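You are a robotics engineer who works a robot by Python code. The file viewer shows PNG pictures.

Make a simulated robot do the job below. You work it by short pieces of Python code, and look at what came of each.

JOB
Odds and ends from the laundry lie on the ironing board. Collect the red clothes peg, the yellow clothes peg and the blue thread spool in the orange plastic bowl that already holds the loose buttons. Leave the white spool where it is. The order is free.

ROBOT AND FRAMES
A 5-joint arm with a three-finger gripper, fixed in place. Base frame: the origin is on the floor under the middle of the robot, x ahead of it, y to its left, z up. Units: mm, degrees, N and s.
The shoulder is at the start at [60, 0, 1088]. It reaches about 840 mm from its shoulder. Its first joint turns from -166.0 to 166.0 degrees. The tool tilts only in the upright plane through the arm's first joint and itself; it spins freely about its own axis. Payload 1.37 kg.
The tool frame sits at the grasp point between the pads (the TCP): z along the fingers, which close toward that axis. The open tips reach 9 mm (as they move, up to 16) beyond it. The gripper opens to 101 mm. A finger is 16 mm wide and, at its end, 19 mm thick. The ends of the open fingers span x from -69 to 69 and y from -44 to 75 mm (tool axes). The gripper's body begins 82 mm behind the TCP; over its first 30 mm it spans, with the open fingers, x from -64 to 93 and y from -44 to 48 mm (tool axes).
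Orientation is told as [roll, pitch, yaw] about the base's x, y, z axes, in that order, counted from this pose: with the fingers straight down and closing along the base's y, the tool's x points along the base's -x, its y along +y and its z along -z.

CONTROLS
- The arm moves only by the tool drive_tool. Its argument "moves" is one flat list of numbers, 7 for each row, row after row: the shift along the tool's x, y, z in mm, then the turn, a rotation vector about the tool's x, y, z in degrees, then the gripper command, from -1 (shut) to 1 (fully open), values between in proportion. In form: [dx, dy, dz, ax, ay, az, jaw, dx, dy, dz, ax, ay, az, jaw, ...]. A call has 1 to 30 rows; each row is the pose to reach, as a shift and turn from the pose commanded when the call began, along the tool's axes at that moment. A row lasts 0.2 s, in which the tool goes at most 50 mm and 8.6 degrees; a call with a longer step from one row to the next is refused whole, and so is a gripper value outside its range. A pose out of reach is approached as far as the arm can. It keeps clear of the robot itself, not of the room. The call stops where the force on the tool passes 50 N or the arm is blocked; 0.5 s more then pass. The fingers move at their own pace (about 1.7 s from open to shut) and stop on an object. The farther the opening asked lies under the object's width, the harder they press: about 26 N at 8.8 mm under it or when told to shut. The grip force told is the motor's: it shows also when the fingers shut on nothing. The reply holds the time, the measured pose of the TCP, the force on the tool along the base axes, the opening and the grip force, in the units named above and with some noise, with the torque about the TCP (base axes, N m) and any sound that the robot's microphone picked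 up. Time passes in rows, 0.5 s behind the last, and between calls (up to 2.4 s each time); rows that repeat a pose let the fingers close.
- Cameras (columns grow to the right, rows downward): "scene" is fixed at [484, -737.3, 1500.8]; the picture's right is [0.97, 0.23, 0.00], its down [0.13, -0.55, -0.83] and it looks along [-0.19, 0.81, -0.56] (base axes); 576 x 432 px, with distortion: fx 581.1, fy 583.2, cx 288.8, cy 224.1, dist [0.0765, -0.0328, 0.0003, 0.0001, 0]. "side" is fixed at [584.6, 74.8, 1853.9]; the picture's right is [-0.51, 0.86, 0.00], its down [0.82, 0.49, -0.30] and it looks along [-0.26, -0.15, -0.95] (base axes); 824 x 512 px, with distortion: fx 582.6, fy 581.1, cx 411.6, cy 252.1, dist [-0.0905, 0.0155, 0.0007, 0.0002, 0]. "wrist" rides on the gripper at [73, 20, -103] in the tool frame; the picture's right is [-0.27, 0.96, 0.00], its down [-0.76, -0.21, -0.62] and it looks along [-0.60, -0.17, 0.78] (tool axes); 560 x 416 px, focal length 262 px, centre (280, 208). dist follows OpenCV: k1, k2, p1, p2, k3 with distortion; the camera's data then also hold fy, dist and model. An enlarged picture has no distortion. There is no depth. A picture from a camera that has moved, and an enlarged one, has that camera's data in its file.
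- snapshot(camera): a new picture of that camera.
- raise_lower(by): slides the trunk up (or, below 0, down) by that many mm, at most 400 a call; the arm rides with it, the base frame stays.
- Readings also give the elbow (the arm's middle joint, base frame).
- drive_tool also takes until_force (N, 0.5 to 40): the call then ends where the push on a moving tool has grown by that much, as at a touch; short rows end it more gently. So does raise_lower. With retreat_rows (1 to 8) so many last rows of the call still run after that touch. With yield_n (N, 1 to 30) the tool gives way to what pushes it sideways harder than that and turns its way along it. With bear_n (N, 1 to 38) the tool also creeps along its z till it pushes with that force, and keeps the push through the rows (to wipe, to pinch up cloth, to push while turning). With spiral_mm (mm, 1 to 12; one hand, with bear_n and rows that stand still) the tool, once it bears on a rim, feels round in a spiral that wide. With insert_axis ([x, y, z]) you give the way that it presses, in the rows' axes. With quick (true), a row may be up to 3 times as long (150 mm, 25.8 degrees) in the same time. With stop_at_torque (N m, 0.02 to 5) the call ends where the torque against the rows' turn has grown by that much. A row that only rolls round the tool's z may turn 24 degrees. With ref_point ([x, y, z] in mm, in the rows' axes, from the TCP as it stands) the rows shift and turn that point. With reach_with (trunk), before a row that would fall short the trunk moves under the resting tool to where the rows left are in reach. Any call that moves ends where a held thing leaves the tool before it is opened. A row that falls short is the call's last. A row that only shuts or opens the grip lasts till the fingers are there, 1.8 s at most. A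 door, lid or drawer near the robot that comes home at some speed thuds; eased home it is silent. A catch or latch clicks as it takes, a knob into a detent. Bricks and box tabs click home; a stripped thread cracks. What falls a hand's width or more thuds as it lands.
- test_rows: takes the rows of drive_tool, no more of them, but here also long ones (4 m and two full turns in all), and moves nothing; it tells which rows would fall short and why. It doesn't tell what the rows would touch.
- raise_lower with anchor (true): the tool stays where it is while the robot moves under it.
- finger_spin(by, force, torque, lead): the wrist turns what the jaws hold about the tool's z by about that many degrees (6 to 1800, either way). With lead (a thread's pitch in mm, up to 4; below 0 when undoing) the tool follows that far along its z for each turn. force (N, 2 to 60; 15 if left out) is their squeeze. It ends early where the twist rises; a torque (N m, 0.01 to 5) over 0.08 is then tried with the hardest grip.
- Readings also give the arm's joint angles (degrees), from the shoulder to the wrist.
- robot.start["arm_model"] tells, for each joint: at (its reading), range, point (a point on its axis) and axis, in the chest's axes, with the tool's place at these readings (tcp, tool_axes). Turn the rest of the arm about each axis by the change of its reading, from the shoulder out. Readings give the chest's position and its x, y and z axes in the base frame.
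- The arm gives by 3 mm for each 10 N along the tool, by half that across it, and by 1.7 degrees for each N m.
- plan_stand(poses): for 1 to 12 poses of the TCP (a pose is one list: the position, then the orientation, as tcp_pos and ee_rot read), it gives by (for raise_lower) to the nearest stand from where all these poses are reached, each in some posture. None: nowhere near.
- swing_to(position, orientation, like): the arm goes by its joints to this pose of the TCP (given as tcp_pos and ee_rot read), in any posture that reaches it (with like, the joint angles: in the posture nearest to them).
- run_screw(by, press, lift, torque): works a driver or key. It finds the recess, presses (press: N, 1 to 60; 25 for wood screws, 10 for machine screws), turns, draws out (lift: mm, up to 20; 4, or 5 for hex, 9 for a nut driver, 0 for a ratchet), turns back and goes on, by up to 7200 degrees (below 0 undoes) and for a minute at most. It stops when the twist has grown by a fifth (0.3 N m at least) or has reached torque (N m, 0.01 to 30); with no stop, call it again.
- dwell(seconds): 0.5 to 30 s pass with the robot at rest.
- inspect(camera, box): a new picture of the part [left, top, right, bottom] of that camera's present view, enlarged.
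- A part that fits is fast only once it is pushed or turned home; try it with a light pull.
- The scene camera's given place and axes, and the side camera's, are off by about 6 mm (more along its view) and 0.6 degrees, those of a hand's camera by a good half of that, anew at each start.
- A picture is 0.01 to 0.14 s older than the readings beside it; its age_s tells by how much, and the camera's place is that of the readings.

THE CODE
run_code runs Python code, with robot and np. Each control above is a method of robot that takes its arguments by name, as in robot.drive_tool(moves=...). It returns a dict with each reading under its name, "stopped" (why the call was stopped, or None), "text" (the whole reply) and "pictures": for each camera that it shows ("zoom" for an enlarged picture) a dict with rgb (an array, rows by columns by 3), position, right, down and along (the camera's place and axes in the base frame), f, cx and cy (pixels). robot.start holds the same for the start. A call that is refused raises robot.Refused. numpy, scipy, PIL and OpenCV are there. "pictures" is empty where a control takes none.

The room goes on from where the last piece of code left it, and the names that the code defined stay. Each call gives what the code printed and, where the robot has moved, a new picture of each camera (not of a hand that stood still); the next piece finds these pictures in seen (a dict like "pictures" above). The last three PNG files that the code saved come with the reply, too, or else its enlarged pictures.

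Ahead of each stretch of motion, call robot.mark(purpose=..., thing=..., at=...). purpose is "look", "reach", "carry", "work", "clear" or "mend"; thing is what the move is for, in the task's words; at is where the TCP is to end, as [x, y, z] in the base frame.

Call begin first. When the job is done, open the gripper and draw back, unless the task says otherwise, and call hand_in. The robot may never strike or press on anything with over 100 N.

Request:
begin()

```text
The code runs in /workdir/runs/start0.
clock: 0.0
tcp_pos: [393.8, 1.7, 1197.7]
ee_rot: [0.1, 0.0, 0.0]
force: [0.3, 0.4, -0.6]
ft_torque: [0.02, 0.0, 0.0]
grip_width: 98.6
grip_force: 0.1
joint angles: [0.0, 5.7, 0.0, 90.3, 0.0, 84.1, 0.0]
elbow: [130.4, 0.2, 1419.8]
trunk travel left (down, up): [-487.0, 103.0]
chest position: [0.3, 0.1, 1091.3]
chest axes: [[1.0, 0.0004, 0.0004], [-0.0004, 1.0, -0.0007], [-0.0004, 0.0007, 1.0]]
at 0 s; pictures: scene, wrist, side
```

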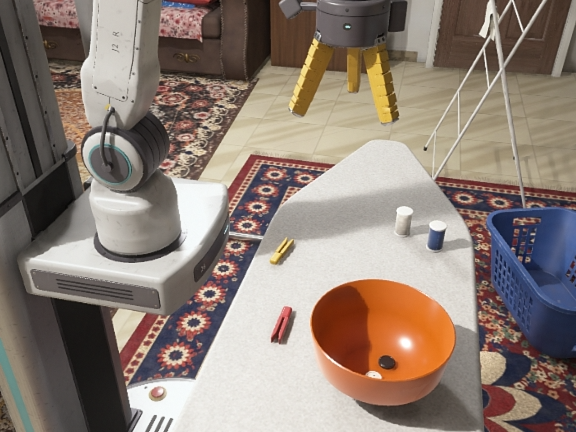

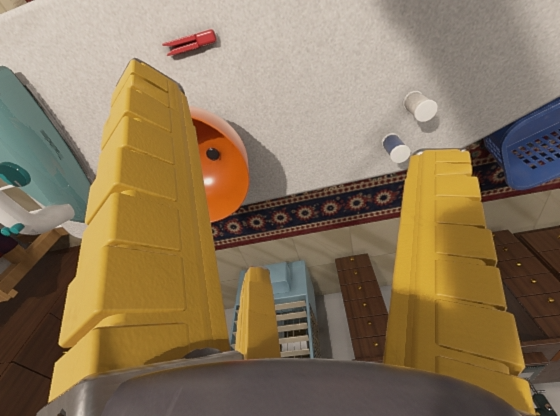

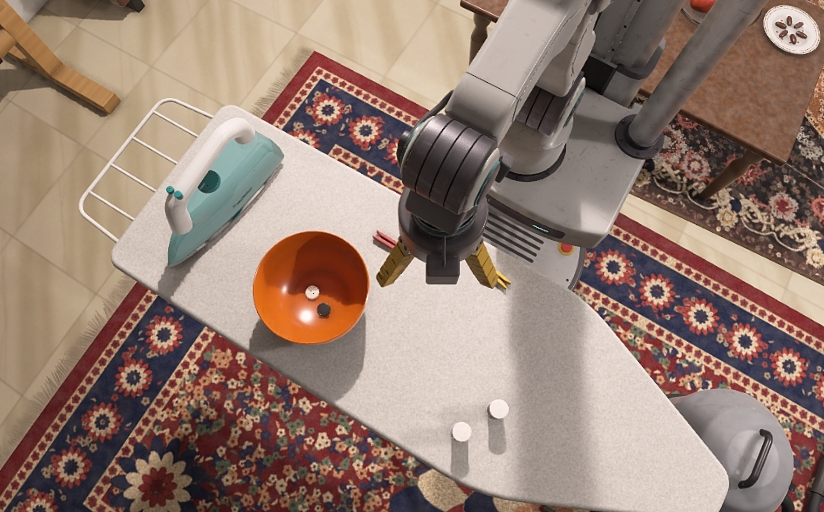

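```python
s=robot.start
for k,v in s.items():
    if k!='pictures': print(k,v)
for k,p in s['pictures'].items():
    print(k,{a:(b if a!='rgb' else b.shape) for a,b in p.items()})
from PIL import Image
r=robot.inspect(camera='scene',box=[240,220,340,360]); z1=r['pictures']['zoom']; print({a:(b if a!='rgb' else b.shape) for a,b in z1.items()})
r=robot.inspect(camera='scene',box=[370,190,470,265]); z2=r['pictures']['zoom']
r=robot.inspect(camera='side',box=[430,380,540,470]); z3=r['pictures']['zoom']
```

```text
stopped None
text clock: 0.0
tcp_pos: [393.8, 1.7, 1197.7]
ee_rot: [0.1, 0.0, 0.0]
force: [0.3, 0.4, -0.6]
ft_torque: [0.02, 0.0, 0.0]
grip_width: 98.6
grip_force: 0.1
joint angles: [0.0, 5.7, 0.0, 90.3, 0.0, 84.1, 0.0]
elbow: [130.4, 0.2, 1419.8]
trunk travel left (down, up): [-487.0, 103.0]
chest position: [0.3, 0.1, 1091.3]
chest axes: [[1.0, 0.0004, 0.0004], [-0.0004, 1.0, -0.0007], [-0.0004, 0.0007, 1.0]]
clock 0.0
tcp_pos [393.8, 1.7, 1197.7]
ee_rot [0.1, 0.0, 0.0]
force [0.3, 0.4, -0.6]
ft_torque [0.02, 0.0, 0.0]
grip_width 98.6
grip_force 0.1
joint angles [0.0, 5.7, 0.0, 90.3, 0.0, 84.1, 0.0]
elbow [130.4, 0.2, 1419.8]
trunk travel left (down, up) [-487.0, 103.0]
chest position [0.3, 0.1, 1091.3]
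chest axes [[1.0, 0.0004, 0.0004], [-0.0004, 1.0, -0.0007], [-0.0004, 0.0007, 1.0]]
arm_model {'at': [-0.01, 5.7, 0.0, 90.26, 0.0, 84.05, -0.04], 'range': [[-164.0, 164.0], [-84.0, 118.0], [0.0, 0.0], [2.0, 147.0], [0.0, 0.0], [-115.0, 115.0], [-172.0, 172.0]], 'point': [[60.4, -0.6, -161.3], [60.4, -0.7, -4.9], [70.5, -0.8, 95.9], [128.9, -1.0, 327.6], [216.4, -1.0, 353.7], [394.4, -0.9, 335.0], [394.3, -0.9, 265.0]], 'axis': [[-0.0004, 0.0007, -1.0], [-0.0001, 1.0, 0.0007], [0.0, 0.0, 0.0], [-0.0001, 1.0, 0.0007], [0.0, 0.0, 0.0], [-0.0001, 1.0, 0.0007], [-0.0006, 0.0007, -1.0]], 'slides': [False, False, False, False, False, False, False], 'tcp': [394.3, -0.8, 100.1], 'tool_axes': [[-1.0, -0.0008, 0.0006], [-0.0008, 1.0, 0.0007], [-0.0006, 0.0007, -1.0]]}
scene {'position': array([ 484. , -737.3, 1500.8]), 'right': array([0.9738, 0.2273, 0.    ]), 'down': array([ 0.1272, -0.545 , -0.8287]), 'along': array([-0.1884,  0.807 , -0.5597]), 'f': 581.1, 'cx': 288.8, 'cy': 224.1, 'fy': 583.2, 'dist': array([ 0.0765, -0.0328,  0.0003,  0.0001,  0.    ]), 'model': 'radial', 'age_s': 0.101, 'rgb': (432, 576, 3)}
wrist {'position': array([ 319. ,   20. , 1300.1]), 'right': array([ 2.629e-01,  9.648e-01, -1.000e-04]), 'down': array([ 0.7563, -0.206 ,  0.6209]), 'along': array([ 0.599 , -0.1633, -0.7839]), 'f': 261.5, 'cx': 280.0, 'cy': 208.0, 'age_s': 0.04, 'rgb': (416, 560, 3)}
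side {'position': array([ 584.6,   74.8, 1853.9]), 'right': array([-0.5084,  0.8611,  0.    ]), 'down': array([ 0.8217,  0.4851, -0.2991]), 'along': array([-0.2576, -0.1521, -0.9542]), 'f': 582.6, 'cx': 411.6, 'cy': 252.1, 'fy': 581.1, 'dist': array([-0.0905,  0.0155,  0.0007,  0.0002,  0.    ]), 'model': 'radial', 'age_s': 0.104, 'rgb': (512, 824, 3)}
{'position': array([ 484. , -737.3, 1500.8]), 'right': array([0.9738, 0.2273, 0.    ]), 'down': array([ 0.1272, -0.545 , -0.8287]), 'along': array([-0.1884,  0.807 , -0.5597]), 'f': 1820.2, 'cx': 284.2, 'cy': 12.7, 'age_s': 0.101, 'rgb': (435, 576, 3)}
at 0 s; pictures: 002_zoom.png, 003_zoom.png, 004_zoom.png
```

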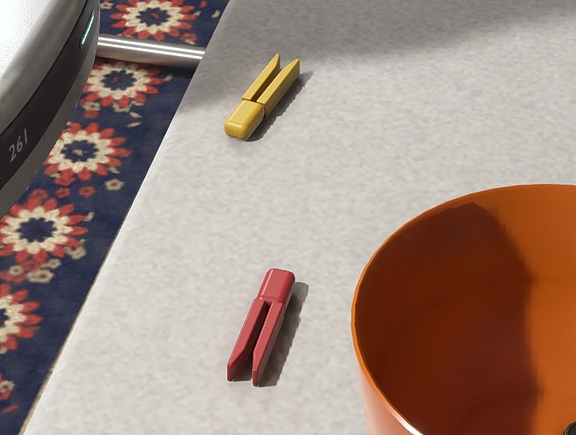

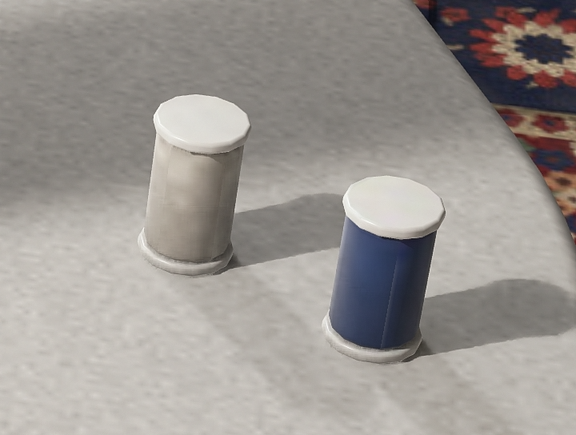

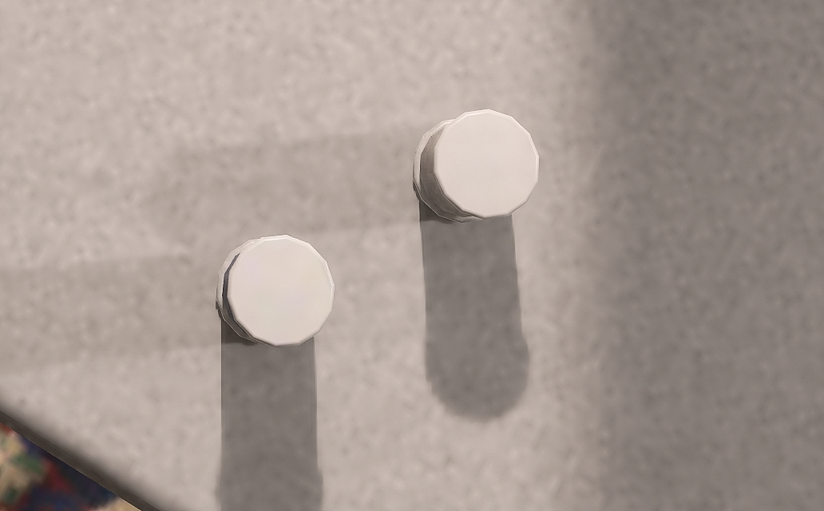

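```python
r=robot.inspect(camera='side',box=[360,210,530,310]); z4=r['pictures']['zoom']
r=robot.inspect(camera='wrist',box=[140,0,240,75]); z5=r['pictures']['zoom']
r=robot.inspect(camera='wrist',box=[360,85,470,175]); z6=r['pictures']['zoom']
for z in (z2,z3,z4,z5,z6): print({a:(b if a!='rgb' else b.shape) for a,b in z.items()})
```

```text
{'position': array([ 484. , -737.3, 1500.8]), 'right': array([0.9738, 0.2273, 0.    ]), 'down': array([ 0.1272, -0.545 , -0.8287]), 'along': array([-0.1884,  0.807 , -0.5597]), 'f': 3387.5, 'cx': -472.7, 'cy': 197.7, 'age_s': 0.101, 'rgb': (435, 576, 3)}
{'position': array([ 584.6,   74.8, 1853.9]), 'right': array([-0.5084,  0.8611,  0.    ]), 'down': array([ 0.8217,  0.4851, -0.2991]), 'along': array([-0.2576, -0.1521, -0.9542]), 'f': 3189.9, 'cx': 4.1, 'cy': -705.1, 'age_s': 0.104, 'rgb': (511, 824, 3)}
{'position': array([ 584.6,   74.8, 1853.9]), 'right': array([-0.5084,  0.8611,  0.    ]), 'down': array([ 0.8217,  0.4851, -0.2991]), 'along': array([-0.2576, -0.1521, -0.9542]), 'f': 2813.1, 'cx': 249.5, 'cy': 217.2, 'age_s': 0.104, 'rgb': (511, 824, 3)}
{'position': array([ 319. ,   20. , 1300.1]), 'right': array([ 2.629e-01,  9.648e-01, -1.000e-04]), 'down': array([ 0.7563, -0.206 ,  0.6209]), 'along': array([ 0.599 , -0.1633, -0.7839]), 'f': 1450.2, 'cx': 779.2, 'cy': 1153.7, 'age_s': 0.04, 'rgb': (416, 560, 3)}
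{'position': array([ 319. ,   20. , 1300.1]), 'right': array([ 2.629e-01,  9.648e-01, -1.000e-04]), 'down': array([ 0.7563, -0.206 ,  0.6209]), 'along': array([ 0.599 , -0.1633, -0.7839]), 'f': 1208.5, 'cx': -344.0, 'cy': 568.5, 'age_s': 0.04, 'rgb': (416, 560, 3)}
at 0 s; pictures: 005_zoom.png, 006_zoom.png, 007_zoom.png
```

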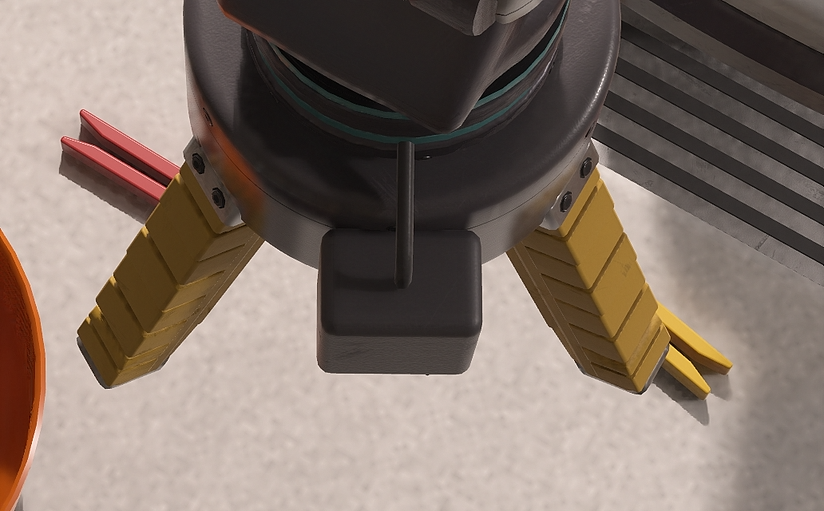

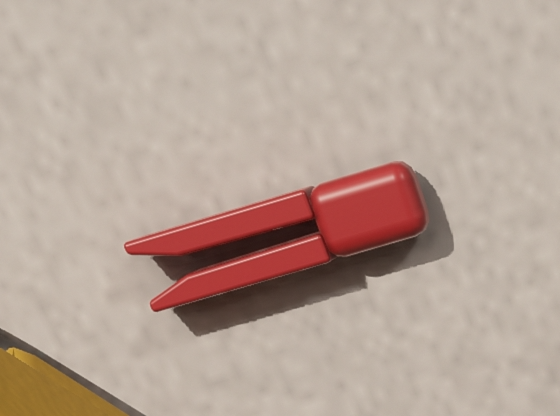

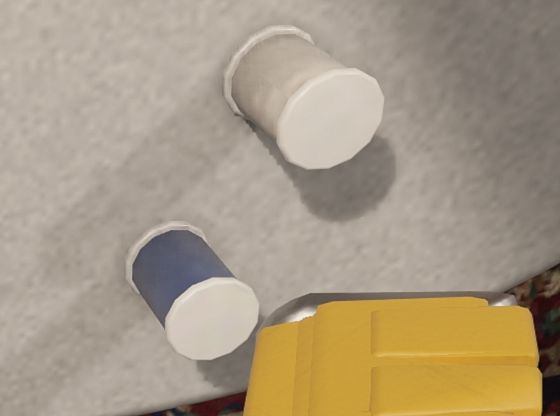

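```python
import cv2
def ray(p,u,v):
    if 'dist' in p:
        K=np.array([[p['f'],0,p['cx']],[0,p.get('fy',p['f']),p['cy']],[0,0,1]])
        x,y=cv2.undistortPoints(np.array([[[u,v]]],float),K,np.array(p['dist']))[0,0]
    else:
        x=(u-p['cx'])/p['f']; y=(v-p['cy'])/p['f']
    d=np.array(p['along'])+x*np.array(p['right'])+y*np.array(p['down'])
    return np.array(p['position'],float),d/np.linalg.norm(d)
def tri(*obs):
    A=np.zeros((3,3));b=np.zeros(3);R=[ray(*o) for o in obs]
    for o,d in R:
        M=np.eye(3)-np.outer(d,d);A+=M;b+=M@o
    X=np.linalg.solve(A,b)
    return X.round(1),[round(float(np.linalg.norm(np.cross(X-o,d))),1) for o,d in R]
def onz(p,u,v,z):
    o,d=ray(p,u,v);return (o+d*(z-o[2])/d[2]).round(1)
def proj(p,X):
    q=np.array(X,float)-p['position']
    x=q@p['right']/(q@p['along']);y=q@p['down']/(q@p['along'])
    if 'dist' in p:
        k1,k2,p1,p2,k3=p['dist'];r2=x*x+y*y;c=1+k1*r2+k2*r2*r2+k3*r2**3
        x,y=x*c+2*p1*x*y+p2*(r2+2*x*x),y*c+p1*(r2+2*y*y)+2*p2*x*y
    return np.array([p['cx']+p['f']*x,p['cy']+p.get('fy',p['f'])*y])
print('blue top',tri((z2,394,204),(z3,281,290),(z6,212,319)),tri((z2,394,204),(z3,281,290)),tri((z3,281,290),(z6,212,319)),tri((z2,394,204),(z6,212,319)))
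print('white top',tri((z2,202,121),(z3,487,163),(z6,331,119)),tri((z2,202,121),(z3,487,163)),tri((z3,487,163),(z6,331,119)),tri((z2,202,121),(z6,331,119)))
print('red tip a',tri((z1,230,367),(z4,82,111),(z5,126,246)))
print('red tip b',tri((z1,256,372),(z4,63,139),(z5,152,305)))
print('red head',tri((z1,281,271),(z5,412,197)))
print('yel tip a',tri((z1,278,54),(z4,731,364)))
print('yel tip b',tri((z1,298,59),(z4,708,390)))
S=s['pictures']
print('white button',tri((S['scene'],374,376),(S['side'],312,292)))
print('black button',tri((S['scene'],387,361),(S['side'],324,310),(S['wrist'],213,154)))
r=robot.inspect(camera='scene',box=[295,270,475,420]); z7=r['pictures']['zoom']
r=robot.inspect(camera='side',box=[235,220,385,355]); z8=r['pictures']['zoom']
r=robot.inspect(camera='scene',box=[270,0,430,130]); z9=r['pictures']['zoom']
```

```text
blue top (array([545.5, 144.3, 931. ]), [2.4, 4.5, 6.1]) (array([545.3, 139.9, 931.2]), [0.7, 0.7]) (array([543.2, 143.4, 939.8]), [4.4, 4.4]) (array([548.3, 151.7, 925.2]), [2.2, 2.2])
white top (array([486.4, 177.4, 931.6]), [2.6, 4.4, 6.2]) (array([486.3, 173. , 931.4]), [0.5, 0.5]) (array([484.7, 175.6, 942.2]), [4.3, 4.3]) (array([488.6, 186.1, 924.6]), [2.2, 2.2])
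red tip a (array([ 320.8, -148.4,  888.5]), [0.5, 3.7, 3.6])
red tip b (array([ 333.5, -148.8,  888.5]), [0.6, 3.6, 3.6])
red head (array([329.2, -74.7, 885.6]), [1.5, 1.5])
yel tip a (array([286. ,  95.2, 894.1]), [0.0, 0.0])
yel tip b (array([298.4,  92.6, 894.4]), [0.1, 0.1])
white button (array([ 472.8, -187.9,  892.6]), [0.5, 0.5])
black button (array([ 488.4, -151. ,  886.1]), [0.5, 3.8, 4.0])
at 0 s; pictures: 008_zoom.png, 009_zoom.png, 010_zoom.png
```

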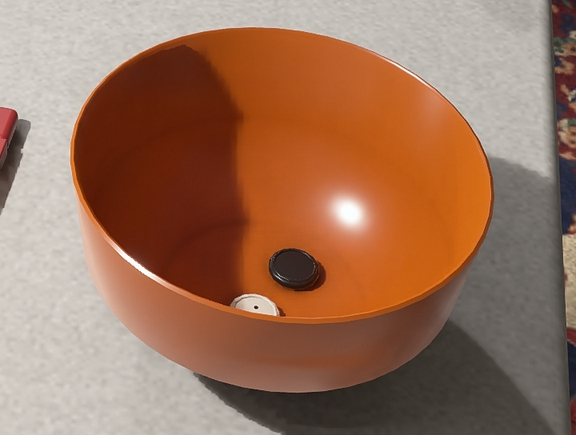

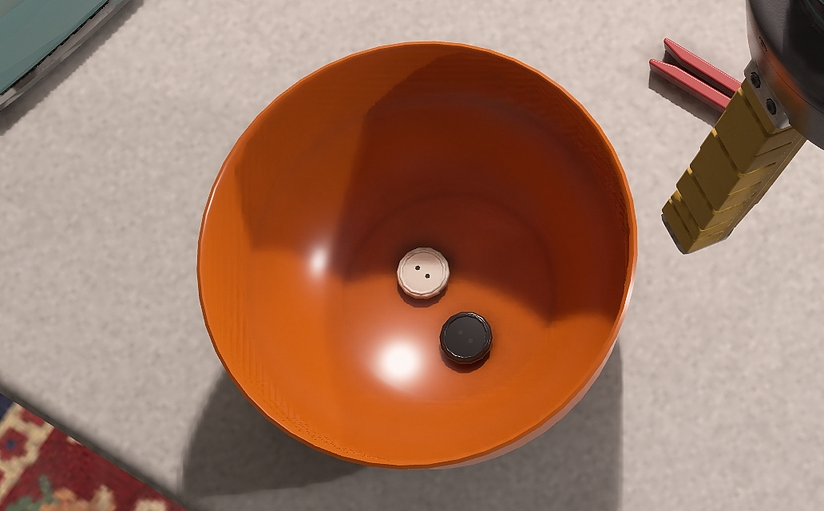

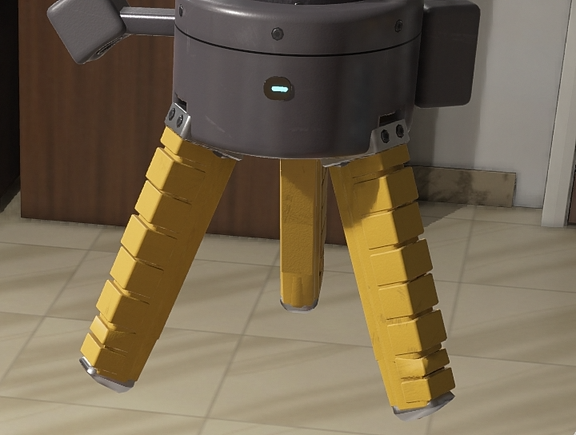

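```python
from scipy.optimize import least_squares
from scipy.spatial.transform import Rotation as Rot
rim7=[(71,150),(85,105),(130,58),(190,34),(255,27),(330,35),(400,63),(460,112),(490,170),(491,215),(470,260),(420,298),(350,320),(290,323),(220,312),(150,280),(95,225),(76,185)]
rim8=[(198,265),(208,195),(245,122),(310,67),(420,41),(500,54),(580,109),(625,185),(636,250),(622,325),(570,405),(500,452),(410,468),(330,453),(255,403),(210,330)]
def res(q):
    out=[]
    for z,pts in ((z7,rim7),(z8,rim8)):
        for u,v in pts:
            o,d=ray(z,u,v);X=o+d*(q[2]-o[2])/d[2]
            out.append(np.hypot(X[0]-q[0],X[1]-q[1])-q[3])
    return out
f=least_squares(res,[475,-170,970,90]);print(f.x,np.round(f.fun,1))
# bottom ring in side view
for uv in [(552,290),(530,225),(460,193),(400,205),(345,290),(440,400)]: print(uv,onz(z8,*uv,886))
print('buttons',tri((z7,256,306),(z8,423,271)),tri((z7,293,263),(z8,466,335)))
print('blue base',onz(z2,372,336,880),onz(z2,372,336,885),onz(z2,372,336,883))
print('yellow head',onz(z1,233,124,893),'red head',onz(z1,281,270,892))
print('platform corner',tri((S['scene'],228,186),(S['side'],604,238)))
for uv in [(604,238),(594,247),(490,197)]: print(onz(S['side'],*uv,925))
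```

```text
[ 474.87255915 -173.47880181  972.71893134   91.87038973] [-0.5 -0.7  0.2  0.1 -0.1  1.2  0.8  0.3  0.1  0.3  0.6  0.   0.2  0.5
  1.3  1.  -0.5 -0.8 -1.3 -0.3  1.7  2.1 -0.1 -0.5 -1.6 -1.2 -0.2  0.6
  1.3  1.2 -0.6 -1.4 -2.  -1.9]
(552, 290) [ 448.8 -133.9  886. ]
(530, 225) [ 428.2 -159.   886. ]
(460, 193) [ 431.7 -195.   886. ]
(400, 205) [ 450.6 -215.7  886. ]
(345, 290) [ 496.7 -215.   886. ]
(440, 400) [ 516.9 -150.   886. ]
buttons (array([ 472.6, -187.4,  893.4]), [0.4, 0.4]) (array([ 486.9, -155. ,  891.2]), [0.2, 0.2])
blue base [546.4 142.8 880. ] [545.9 135.7 885. ] [546.1 138.5 883. ]
yellow head [276.9  26.7 893. ] red head [329.2 -81.1 892. ]
platform corner (array([144.6, 195.7, 924.4]), [0.8, 0.8])
[145.7 195.6 925. ]
[169.2 187.6 925. ]
[178.9  -7.5 925. ]
at 0 s; pictures: none, as the robot has not moved
```

```python
R0=np.diag([-1.,1,-1])
def Rof(yaw): return Rot.from_euler('z',yaw,degrees=True).as_matrix()@R0
cmd={'p':np.array(s['tcp_pos'],float),'yaw':0.0,'w':101.0}
def jaw(w): return float(np.clip(2*w/101-1,-1,1))
def rows_of(poses):
    R=Rof(cmd['yaw']);out=[]
    for p,y,w in poses:
        d=R.T@(np.array(p,float)-cmd['p'])
        out+= [*map(float,d),0.,0.,float(-(y-cmd['yaw'])),jaw(w)]
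    return out
def bez(ctrl,n=400):
    c=np.array(ctrl,float);t=np.linspace(0,1,n)[:,None]
    from math import comb
    k=len(c)-1
    return sum(comb(k,i)*(1-t)**(k-i)*t**i*c[i] for i in range(k+1))
def rounded(pts,rad):
    pts=[np.array(p,float) for p in pts];out=[pts[0][None]]
    for i in range(1,len(pts)-1):
        a,b,c=pts[i-1:i+2];r=rad[i-1] if np.ndim(rad) else rad
        la=np.linalg.norm(a-b);lc=np.linalg.norm(c-b)
        ra=min(r,la*(0.95 if i==1 else .5));rc=min(r,lc*(0.95 if i==len(pts)-2 else .5))
        out.append(bez([b+(a-b)/la*ra,b,b+(c-b)/lc*rc],30))
    out.append(pts[-1][None]);return np.vstack(out)
def plan(pts,yaw=None,w=None,rad=40,step=38,yspan=(0,1),wspan=(0,1),nmin=3):
    yaw=cmd['yaw'] if yaw is None else yaw; w=cmd['w'] if w is None else w
    C=rounded([cmd['p']]+list(pts),rad);L=np.r_[0,np.cumsum(np.linalg.norm(np.diff(C,axis=0),axis=1))]
    for n in range(nmin,31):
        t=np.arange(0,n+1)/n;u=(1-np.cos(np.pi*t))/2;u=0.8*u+0.2*t
        P=np.c_[[np.interp(u*L[-1],L,C[:,k]) for k in range(3)]].T
        sm=lambda sp:(lambda x:x*x*(3-2*x)*.6+.4*x)(np.clip((t-sp[0])/(sp[1]-sp[0]),0,1))
        Y=cmd['yaw']+(yaw-cmd['yaw'])*sm(yspan);W=cmd['w']+(w-cmd['w'])*np.clip((t-wspan[0])/(wspan[1]-wspan[0]),0,1)
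        if np.linalg.norm(np.diff(P,axis=0),axis=1).max()<=step and np.abs(np.diff(Y)).max()<=7.5: break
    return [(P[i],Y[i],W[i]) for i in range(1,n+1)]
log=[]
def go(poses,**kw):
    r=robot.drive_tool(moves=rows_of(poses),**kw)
    cmd['p']=np.array(poses[-1][0],float);cmd['yaw']=poses[-1][1];cmd['w']=poses[-1][2]
    if r['stopped']: cmd['p']=np.array(r['tcp_pos'],float); cmd['yaw']=r['ee_rot'][2]
    print(r['text']);print('cmd',cmd);log.append(r);return r
ps=plan([[334,-109,1010],[334,-109,965]],yaw=-31.5,w=62,wspan=(0,.6))
for p in ps: print(np.round(p[0]),round(p[1],1),round(p[2]))
print(robot.test_rows(moves=rows_of(ps))['text'])
print(robot.plan_stand(poses=[[335,-110,896,0,0,-31],[292,55,896,0,0,-43],[546,142,915,0,0,-30],[460,-168,905,0,0,-54],[292,55,1020,0,0,-43]])['text'])
```

```text
[ 391.   -3. 1190.] -1.6 95
[ 387.  -11. 1175.] -3.9 89
[ 380.  -24. 1155.] -6.9 83
[ 372.  -39. 1129.] -10.3 77
[ 363.  -55. 1101.] -13.9 71
[ 354.  -73. 1071.] -17.6 66
[ 344.  -90. 1043.] -21.2 62
[ 338. -102. 1016.] -24.6 62
[ 335. -107.  992.] -27.6 62
[ 334. -109.  974.] -29.9 62
[ 334. -109.  965.] -31.5 62
every row is in reach
by: -100.0
at 0 s; pictures: scene, wrist, side
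```

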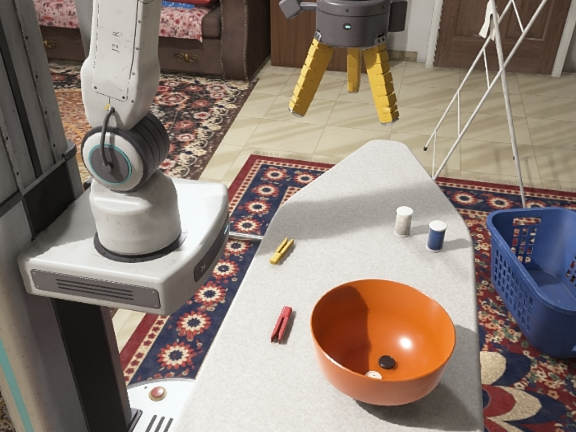

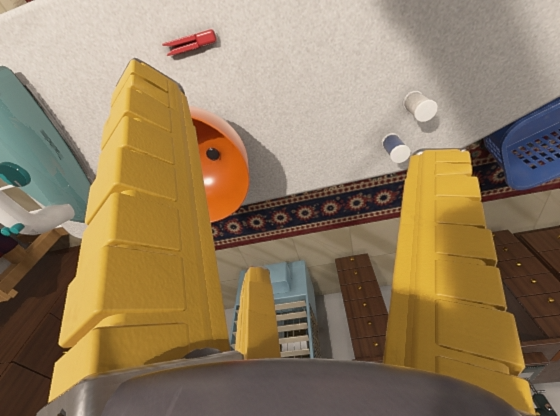

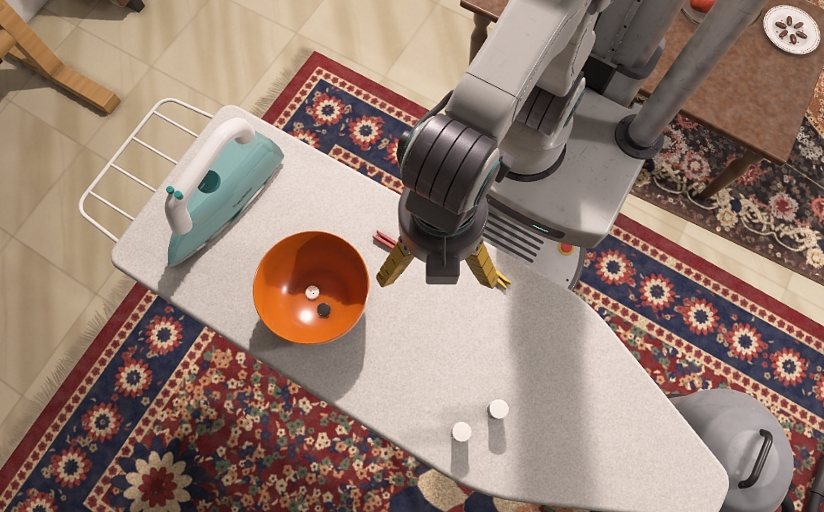

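```python
for P in [[335,-110,896,0,0,-31],[292,55,896,0,0,-43],[278,58,896,0,0,17],[546,142,915,0,0,-30],[460,-168,905,0,0,-54],[292,55,1020,0,0,-43]]:
    print(P,robot.plan_stand(poses=[P])['text'],'|',robot.test_rows(moves=rows_of([(P[:3],P[5],60)]))['text'])
r=robot.inspect(camera='scene',box=[130,160,330,330])
```

```text
[335, -110, 896, 0, 0, -31] by: 0.0 | every row is in reach
[292, 55, 896, 0, 0, -43] by: -100.0 | would fall short: row 1 (row 1: joint 3 at its end (1 is at the shoulder); short by 13.0 mm and 2.0 degrees; the last pose is in reach with the trunk moved by -50.0 mm; with reach_with the robot looks for a place from which the rows are in reach)
[278, 58, 896, 0, 0, 17] by: -100.0 | would fall short: row 1 (row 1: joint 3 at its end (1 is at the shoulder); short by 37.0 mm and 2.0 degrees; the last pose is in reach with the trunk moved by -100.0 mm; with reach_with the robot looks for a place from which the rows are in reach)
[546, 142, 915, 0, 0, -30] by: 0.0 | every row is in reach
[460, -168, 905, 0, 0, -54] by: 0.0 | every row is in reach
[292, 55, 1020, 0, 0, -43] by: 0.0 | every row is in reach
at 0 s; pictures: scene, wrist, side, 026_zoom.png
```

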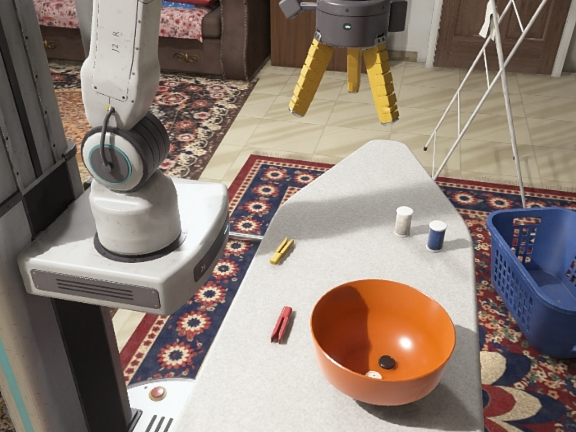

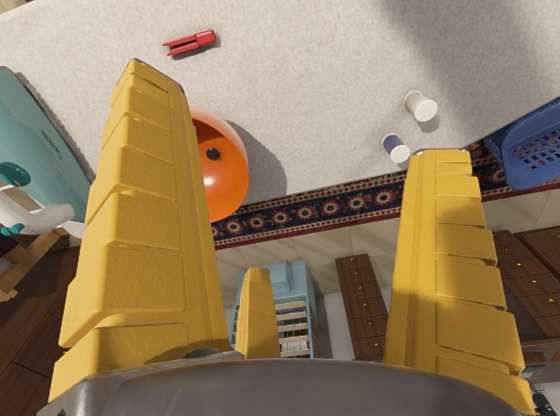

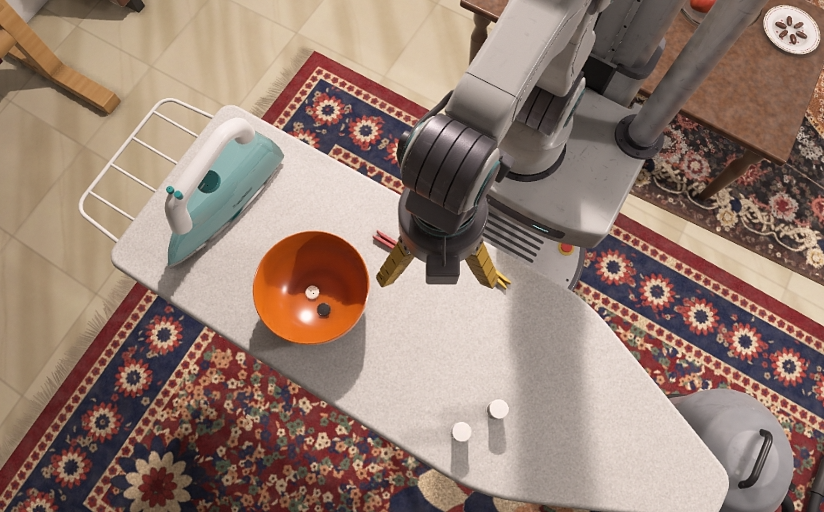

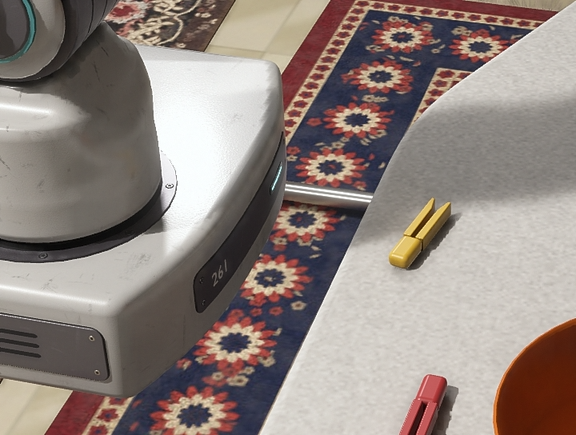

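```python
im=S['side']['rgb'].copy()
for z in range(950,-1,-50):
    X=onz(S['scene'],245,236,z);uv=proj(S['side'],X);
    if z%200==0 or z>700: print(z,X,uv.round())
    cv2.circle(im,tuple(int(a) for a in uv),2,(0,255,0),-1)
for uv in [(175,410),(225,310),(258,246),(281,207)]: print('board edge',onz(S['scene'],*uv,880))
Image.fromarray(im[130:400,450:824]).resize((1122,810),Image.BICUBIC).save('a.png')
```

```text
950 [236.4   6.6 950. ] [483. 223.]
900 [214.   74.1 900. ] [520. 241.]
850 [191.5 141.7 850. ] [554. 257.]
800 [169.  209.2 800. ] [585. 273.]
750 [146.5 276.7 750. ] [613. 287.]
600 [ 79.1 479.3 600. ] [685. 322.]
400 [-10.8 749.4 400. ] [757. 359.]
200 [-100.7 1019.6  200. ] [812. 386.]
0 [-190.6 1289.7    0. ] [855. 408.]
board edge [ 229.2 -290.6  880. ]
board edge [232.2 -97.7 880. ]
board edge [236.8  76.5 880. ]
board edge [246.1 213.4 880. ]
at 0 s; pictures: a.png
```

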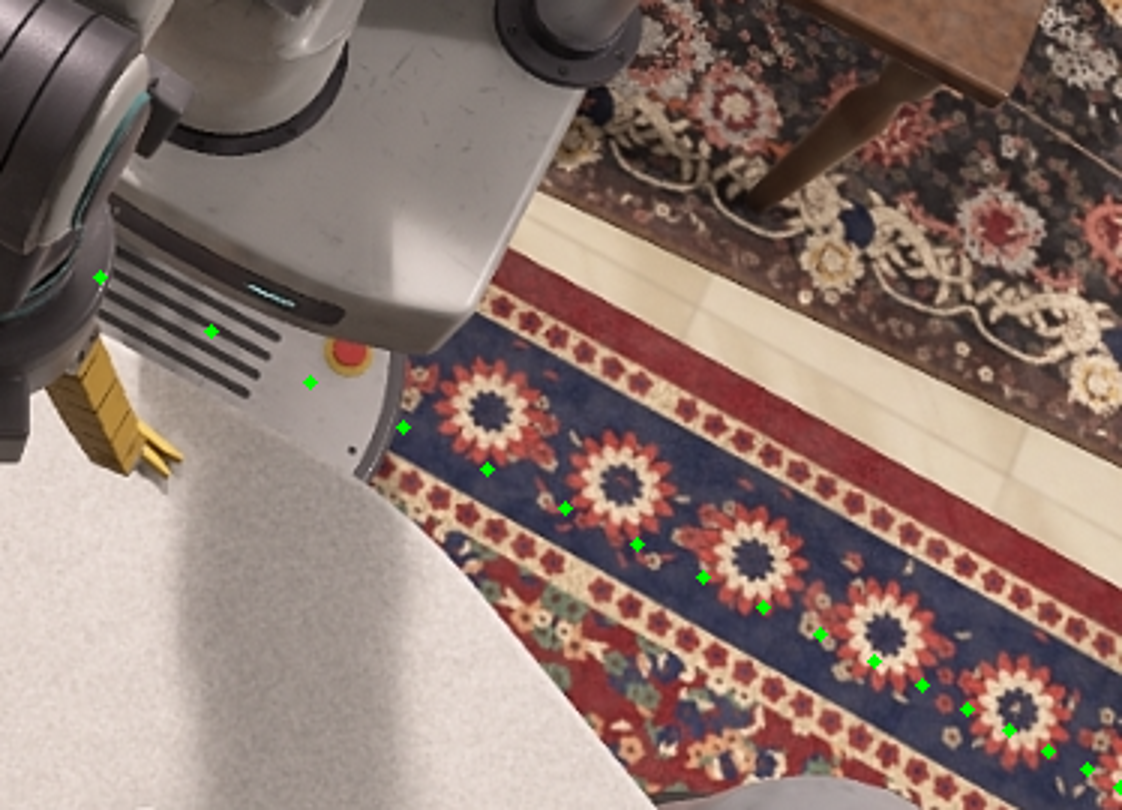

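```python
robot.mark(purpose='reach',thing='red clothes peg',at=[334,-109,897])
r=robot.raise_lower(by=-100);print(r['text'])
W1=robot.snapshot(camera='wrist')['pictures']['wrist']
cmd['p']=(np.array(r['tcp_pos'])+cmd['p']+[0,0,-100])/2
ps=plan([[334,-109,1010],[334,-109,955]],yaw=-31.5,w=62,wspan=(0,.7))
r=go(ps)
```

```text
clock: 1.8
tcp_pos: [394.1, 1.3, 1097.9]
ee_rot: [0.1, -0.1, 0.0]
force: [-0.3, 0.0, 0.0]
ft_torque: [0.01, -0.02, -0.01]
grip_width: 98.6
grip_force: 0.1
joint angles: [0.0, 5.7, 0.0, 90.3, 0.0, 84.0, -0.1]
elbow: [127.7, -1.1, 1320.9]
trunk travel left (down, up): [-387.0, 203.0]
chest position: [-0.2, 1.0, 992.7]
chest axes: [[1.0, 0.0, 0.0004], [0.0, 1.0, -0.0007], [-0.0004, 0.0007, 1.0]]
clock: 4.3
tcp_pos: [334.3, -110.3, 954.5]
ee_rot: [-0.1, 0.2, -31.4]
force: [-0.3, -0.4, 0.0]
ft_torque: [0.0, 0.0, 0.0]
grip_width: 61.0
grip_force: 3.0
joint angles: [22.2, 5.8, 0.0, 122.6, 0.0, 51.8, 9.2]
elbow: [124.3, -26.7, 1317.8]
joints allow a turn about the tool's z of: [160.0, -180.0]
trunk travel left (down, up): [-387.0, 203.0]
chest position: [-0.2, 0.7, 992.6]
chest axes: [[1.0, 0.0, 0.0004], [0.0, 1.0, -0.0004], [-0.0004, 0.0004, 1.0]]
cmd {'p': array([ 334., -109.,  955.]), 'yaw': np.float64(-31.5), 'w': np.float64(62.0)}
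at 4 s; pictures: scene, wrist, side
```

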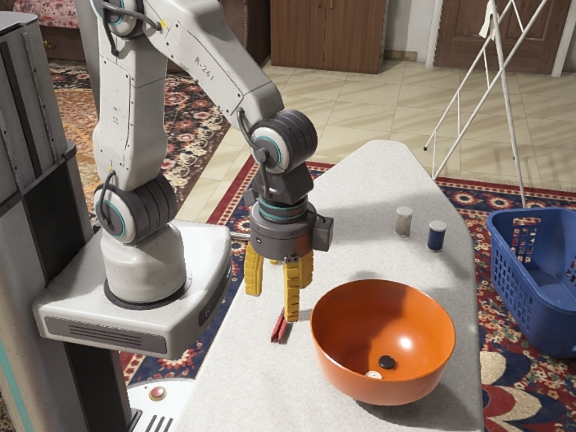

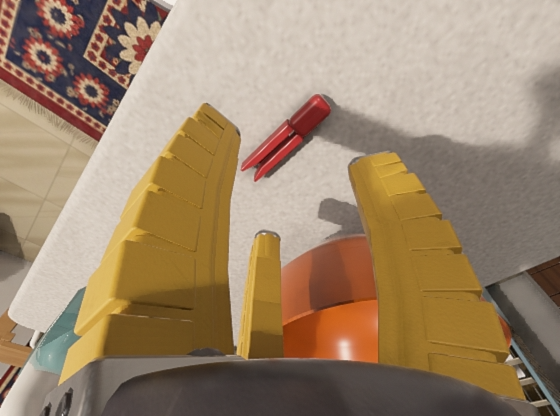

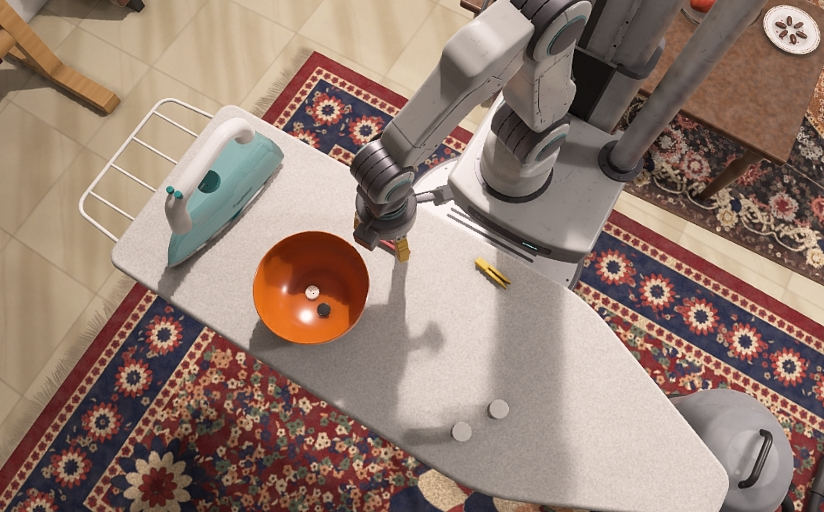

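```python
S2=dict(seen)
a1=robot.inspect(camera='wrist',box=[220,80,360,195])['pictures']['zoom']
a2=robot.inspect(camera='scene',box=[215,235,355,355])['pictures']['zoom']
a3=robot.inspect(camera='side',box=[440,240,550,305])['pictures']['zoom']
for z in (a1,a2,a3,W1): print({a:(b if a!='rgb' else b.shape) for a,b in z.items()})
```

```text
{'position': array([ 280.1,  -56.5, 1057.5]), 'right': array([ 0.7278,  0.6858, -0.0027]), 'down': array([ 0.54  , -0.5706,  0.6187]), 'along': array([ 0.4227, -0.4518, -0.7856]), 'f': 945.8, 'cx': 243.8, 'cy': 463.0, 'age_s': 0.052, 'rgb': (416, 560, 3)}
{'position': array([ 484. , -737.3, 1500.8]), 'right': array([0.9738, 0.2273, 0.    ]), 'down': array([ 0.1272, -0.545 , -0.8287]), 'along': array([-0.1884,  0.807 , -0.5597]), 'f': 2123.8, 'cx': 301.8, 'cy': -39.9, 'age_s': 0.08, 'rgb': (435, 576, 3)}
{'position': array([ 584.6,   74.8, 1853.9]), 'right': array([-0.5084,  0.8611,  0.    ]), 'down': array([ 0.8217,  0.4851, -0.2991]), 'along': array([-0.2576, -0.1521, -0.9542]), 'f': 4335.2, 'cx': -211.6, 'cy': 102.4, 'age_s': 0.083, 'rgb': (511, 824, 3)}
{'position': array([ 319.7,   19.3, 1201. ]), 'right': array([2.646e-01, 9.644e-01, 2.000e-04]), 'down': array([ 0.7547, -0.2071,  0.6225]), 'along': array([ 0.6004, -0.1646, -0.7826]), 'f': 261.5, 'cx': 280.0, 'cy': 208.0, 'age_s': 0.034, 'rgb': (416, 560, 3)}
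at 4 s; pictures: 032_zoom.png, 033_zoom.png, 034_zoom.png
```

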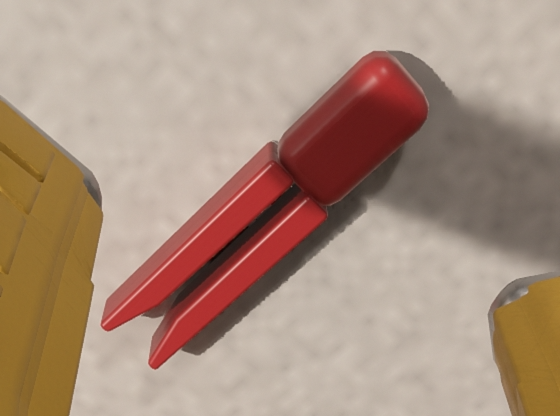

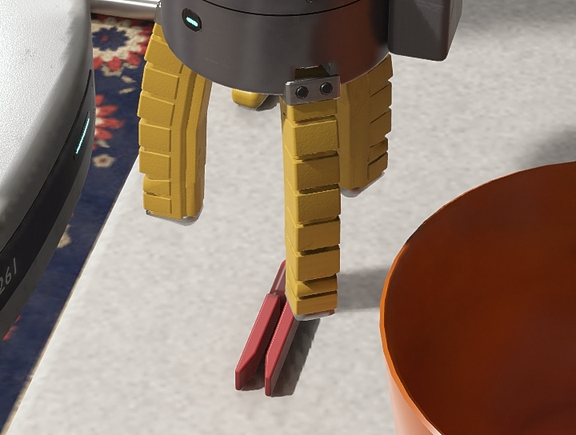

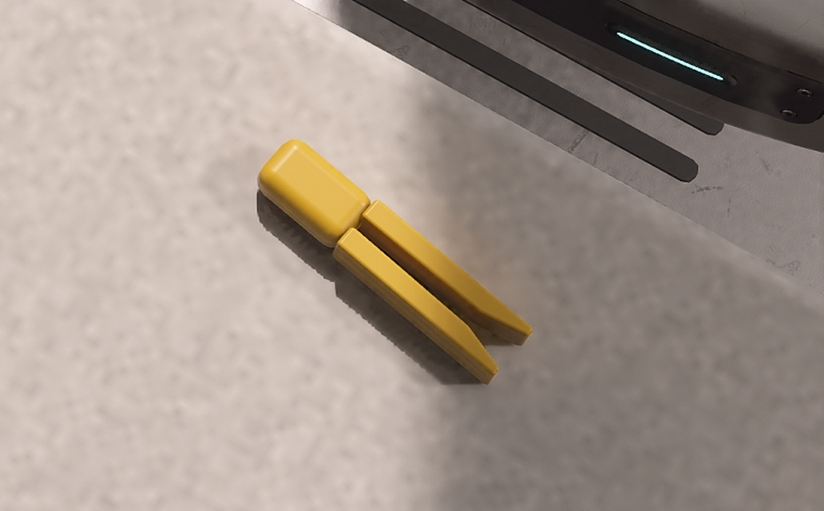

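```python
Image.fromarray(W1['rgb']).resize((1120,832),Image.BICUBIC).save('a.png')
c=proj(W1,[328,-112,890]);print(c)
```

```text
[159.42025428  52.89097502]
at 4 s; pictures: a.png
```

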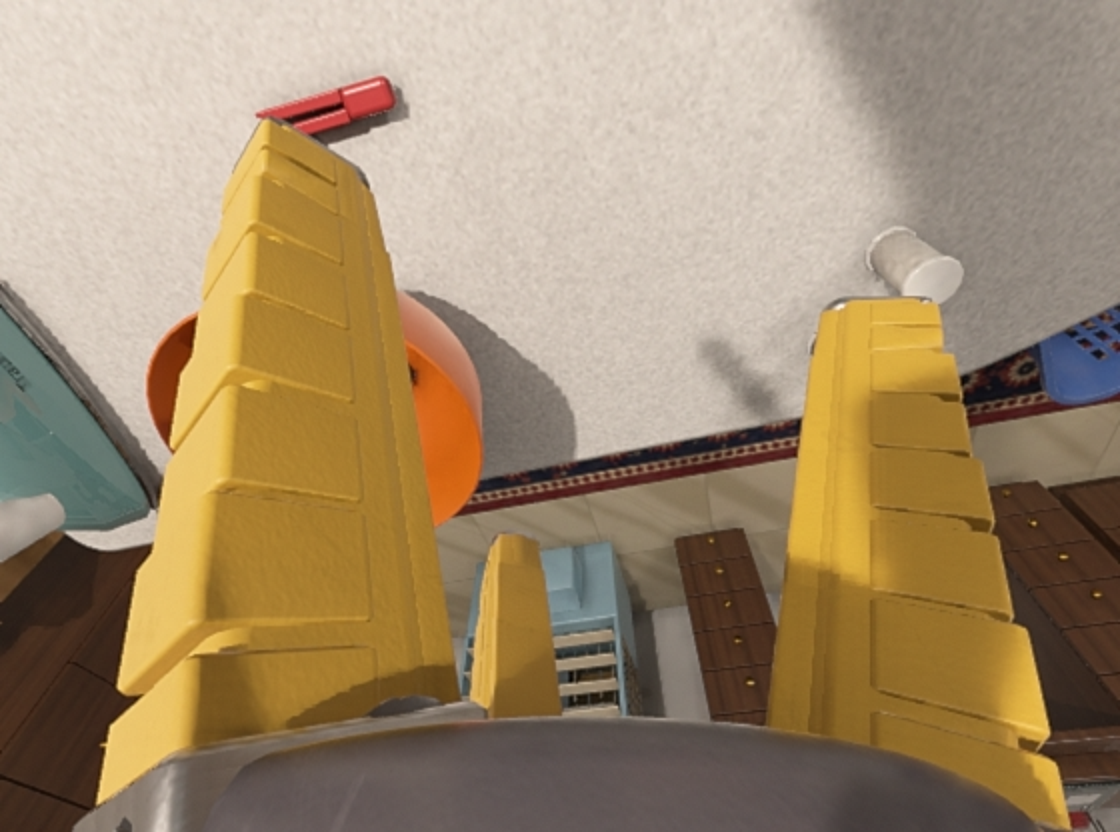

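```python
def corr(p,e):
    q=dict(p);A=np.c_[p['right'],p['down'],p['along']]
    B=A@Rot.from_rotvec(e[3:],degrees=True).as_matrix()
    q['right'],q['down'],q['along']=B.T;q['position']=p['position']+A@e[:3];return q
obs={
'blue':[('scene',z2,394,204),('side',z3,281,290),('wrist',z6,212,319)],
'white':[('scene',z2,202,121),('side',z3,487,163),('wrist',z6,331,119),('wrist',W1,938/2,279/2)],
'ra':[('scene',z1,229,366),('side',z4,82,111),('wrist',z5,126,248),('wrist',a1,105,328),('wrist',W1,257/2,116/2)],
'rb':[('scene',z1,255,371),('side',z4,63,139),('wrist',z5,152,307),('wrist',a1,153,367)],
'rj':[('wrist',z5,329,259),('wrist',a1,327,212),('scene',z1,286,305)],
'rk':[('wrist',z5,313,219),('wrist',a1,293,183),('scene',z1,268,301)],
'ya':[('scene',z1,278,54),('side',z4,731,364),('side',a3,531,331)],
'yb':[('scene',z1,298,59),('side',z4,708,390),('side',a3,497,370)],
'bw':[('scene',z7,256,306),('side',z8,423,271)],
'bb':[('scene',z7,293,263),('side',z8,466,335),('wrist',S['wrist'],213,154)],
}
cams=['scene','side','wrist']
def BA():
    keys=list(obs);X0=[tri(*[o[1:] for o in obs[k]])[0] for k in keys]
    sig=np.array([[4,4,7,.4,.4,.4]]*2+[[2,2,3.5,.22,.22,.22]])
    def res(q):
        E=q[:18].reshape(3,6);X=q[18:].reshape(-1,3);out=list((E/sig).ravel())
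        for k,x in zip(keys,X):
            for c,p,u,v in obs[k]:
                pc=corr(p,E[cams.index(c)]);dist=(x-pc['position'])@pc['along']
                smm=np.hypot(0.4 if c!='wrist' else 0.4+dist*0.0015,dist/p['f']*0.7)
                out+=list((proj(pc,x)-[u,v])*dist/p['f']/smm)
        return out
    f=least_squares(res,np.r_[np.zeros(18),np.ravel(X0)])
    sd=np.sqrt(np.diag(np.linalg.inv(f.jac.T@f.jac)))
    E=dict(zip(cams,f.x[:18].reshape(3,6)));X=dict(zip(keys,f.x[18:].reshape(-1,3)))
    print('cost',f.cost,len(f.fun)-len(f.x))
    for c in cams: print(c,E[c].round(2))
    for i,k in enumerate(keys): print(k,X[k].round(1),sd[18+3*i:21+3*i].round(1))
    return E,X
E,X=BA()
print('wrist only',tri((z5,126,248),(a1,105,328)),tri((z5,152,307),(a1,153,367)),tri((z5,329,259),(a1,327,212)))
zt=np.mean([X[k][2] for k in ('ra','rb','rj','rk')])
A1=corr(a1,E['wrist'])
for uv in [(380,68),(422,108),(290,168),(330,200)]: print(uv,onz(A1,*uv,zt))
# peg thickness from the tips' vertical edges
A2=corr(a2,E['scene'])
for k in('ra','rb'):
    for dz in (0,-8,-10,-12): print(k,dz,proj(A2,X[k]+[0,0,dz]).round(1))
a4=robot.inspect(camera='scene',box=[255,300,315,350])['pictures']['zoom']
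A4=corr(a4,E['scene'])
for k in('ra','rb'):
    for dz in (0,-8,-10,-12): print(k,dz,proj(A4,X[k]+[0,0,dz]).round(1))
```

```text
cost 8.749193967550978 36
scene [ 0.89 -1.16  6.86  0.31 -0.   -0.29]
side [ 0.74  0.68 -3.67 -0.06  0.24 -0.22]
wrist [-2.15 -0.34 -0.21 -0.18 -0.16 -0.  ]
blue [544.1 145.8 936.6] [2.1 1.8 3.8]
white [485.3 178.8 936.9] [1.9 1.8 3.8]
ra [ 321.8 -145.1  896.9] [1.5 2.  3.3]
rb [ 334.2 -145.5  896.9] [1.5 2.  3.3]
rj [337.  -99.1 896.4] [1.5 1.8 3.5]
rk [328.3 -99.2 897.2] [1.5 1.8 3.5]
ya [285.8 101.  898.7] [1.5 1.7 3.9]
yb [298.1  98.5 899. ] [1.5 1.7 3.9]
bw [ 472.6 -180.7  897.7] [1.9 2.2 3.2]
bb [ 486.7 -148.3  895.5] [1.9 2.1 3.3]
wrist only (array([ 321.7, -138.2,  905.6]), [0.2, 0.2]) (array([ 334. , -139.2,  904.4]), [0.3, 0.3]) (array([336.4, -95.3, 901.3]), [0.6, 0.6])
(380, 68) [324.8 -76.1 896.8]
(422, 108) [334.7 -75.5 896.8]
(290, 168) [325.9 -97.9 896.8]
(330, 200) [335.2 -97.1 896.8]
ra 0 [238.5 372.2]
ra -8 [238.7 386.8]
ra -10 [238.8 390.4]
ra -12 [238.8 394. ]
rb 0 [268.7 378. ]
rb -8 [268.8 392.6]
rb -10 [268.8 396.3]
rb -12 [268.8 399.9]
ra 0 [168.8 327.7]
ra -8 [169.4 362.8]
ra -10 [169.5 371.6]
ra -12 [169.7 380.3]
rb 0 [241.5 341.8]
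rb -8 [241.7 376.9]
rb -10 [241.8 385.7]
rb -12 [241.8 394.4]
at 4 s; pictures: 035_zoom.png
```

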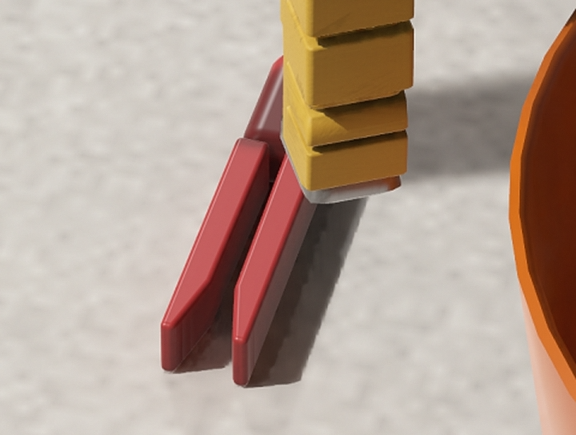

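```python
robot.mark(purpose='reach',thing='red clothes peg',at=[336.5,-108.5,902])
off=np.array(r['tcp_pos'])-cmd['p']; cmd['p']=cmd['p']+0.6*off
ps=[(np.array([335.5,-109,940.]),-31.5,62),(np.array([336.5,-108.5,925.]),-31.5,62),(np.array([336.5,-108.5,914.]),-31.5,62),(np.array([336.5,-108.5,911.]),-31.5,62)]
ps+=[(np.array([336.5,-108.5,z]),-31.5,62) for z in np.arange(909.5,888,-1.3)]
r=go(ps,until_force=2.5)
```

```text
clock: 8.6
tcp_pos: [337.6, -111.3, 899.5]
ee_rot: [-0.1, 0.2, -31.4]
force: [-0.6, -0.1, -0.1]
ft_torque: [-0.02, -0.03, 0.04]
grip_width: 61.0
grip_force: 2.4
joint angles: [21.8, 12.0, 0.0, 128.4, 0.0, 39.9, 9.6]
elbow: [155.3, -39.8, 1311.1]
joints allow a turn about the tool's z of: [160.0, -180.0]
trunk travel left (down, up): [-387.0, 203.0]
chest position: [-0.2, 0.7, 992.6]
chest axes: [[1.0, 0.0, 0.0004], [0.0, 1.0, -0.0004], [-0.0004, 0.0004, 1.0]]
stopped in row 14: the force on the tool changed by as much as was asked; the commanded pose now lies on the row's line, as far along as the tool got
cmd {'p': array([ 337.6, -111.3,  899.5]), 'yaw': -31.4, 'w': 62}
at 9 s; pictures: scene, wrist, side
```

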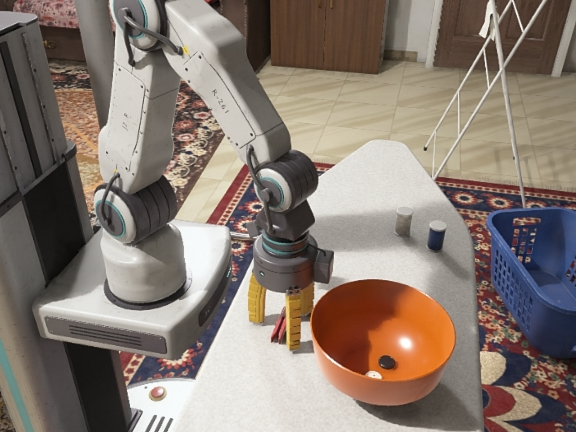

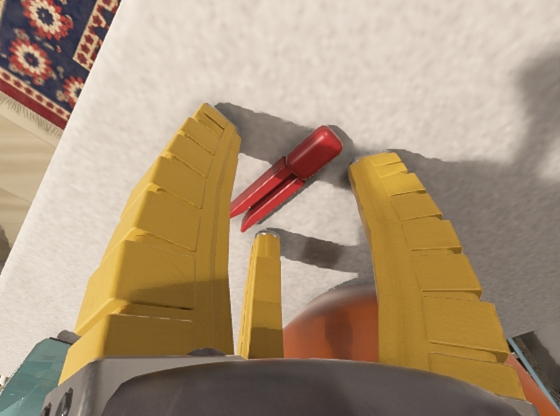

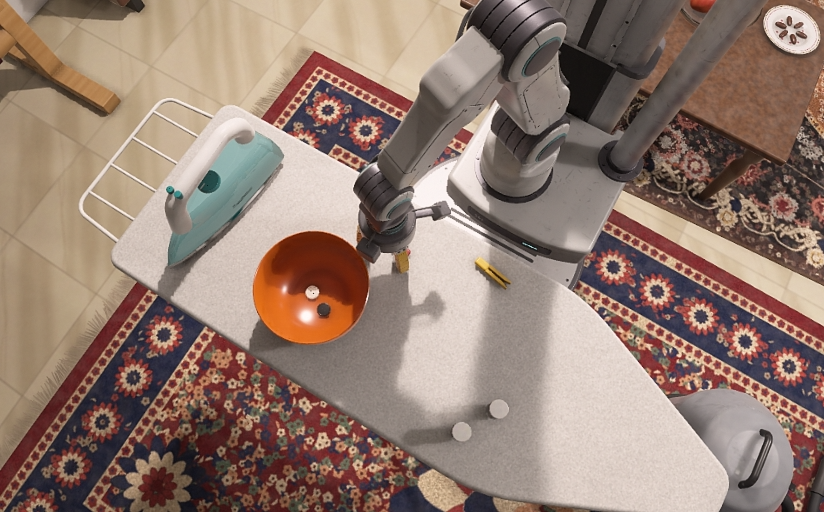

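```python
b1=robot.inspect(camera='wrist',box=[190,95,410,260])['pictures']['zoom']
b2=robot.inspect(camera='scene',box=[235,285,335,360])['pictures']['zoom']
B1=corr(b1,E['wrist'])
for k in ('ra','rb','rj','rk'): print(k,proj(B1,X[k]).round(1))
print(b1['position'])
```

```text
ra [ 86.4 313.4]
rb [131.4 343.5]
rj [292.6 220.5]
rk [260.3 196.1]
[ 283.5  -55.8 1003.2]
at 9 s; pictures: 038_zoom.png, 039_zoom.png
```

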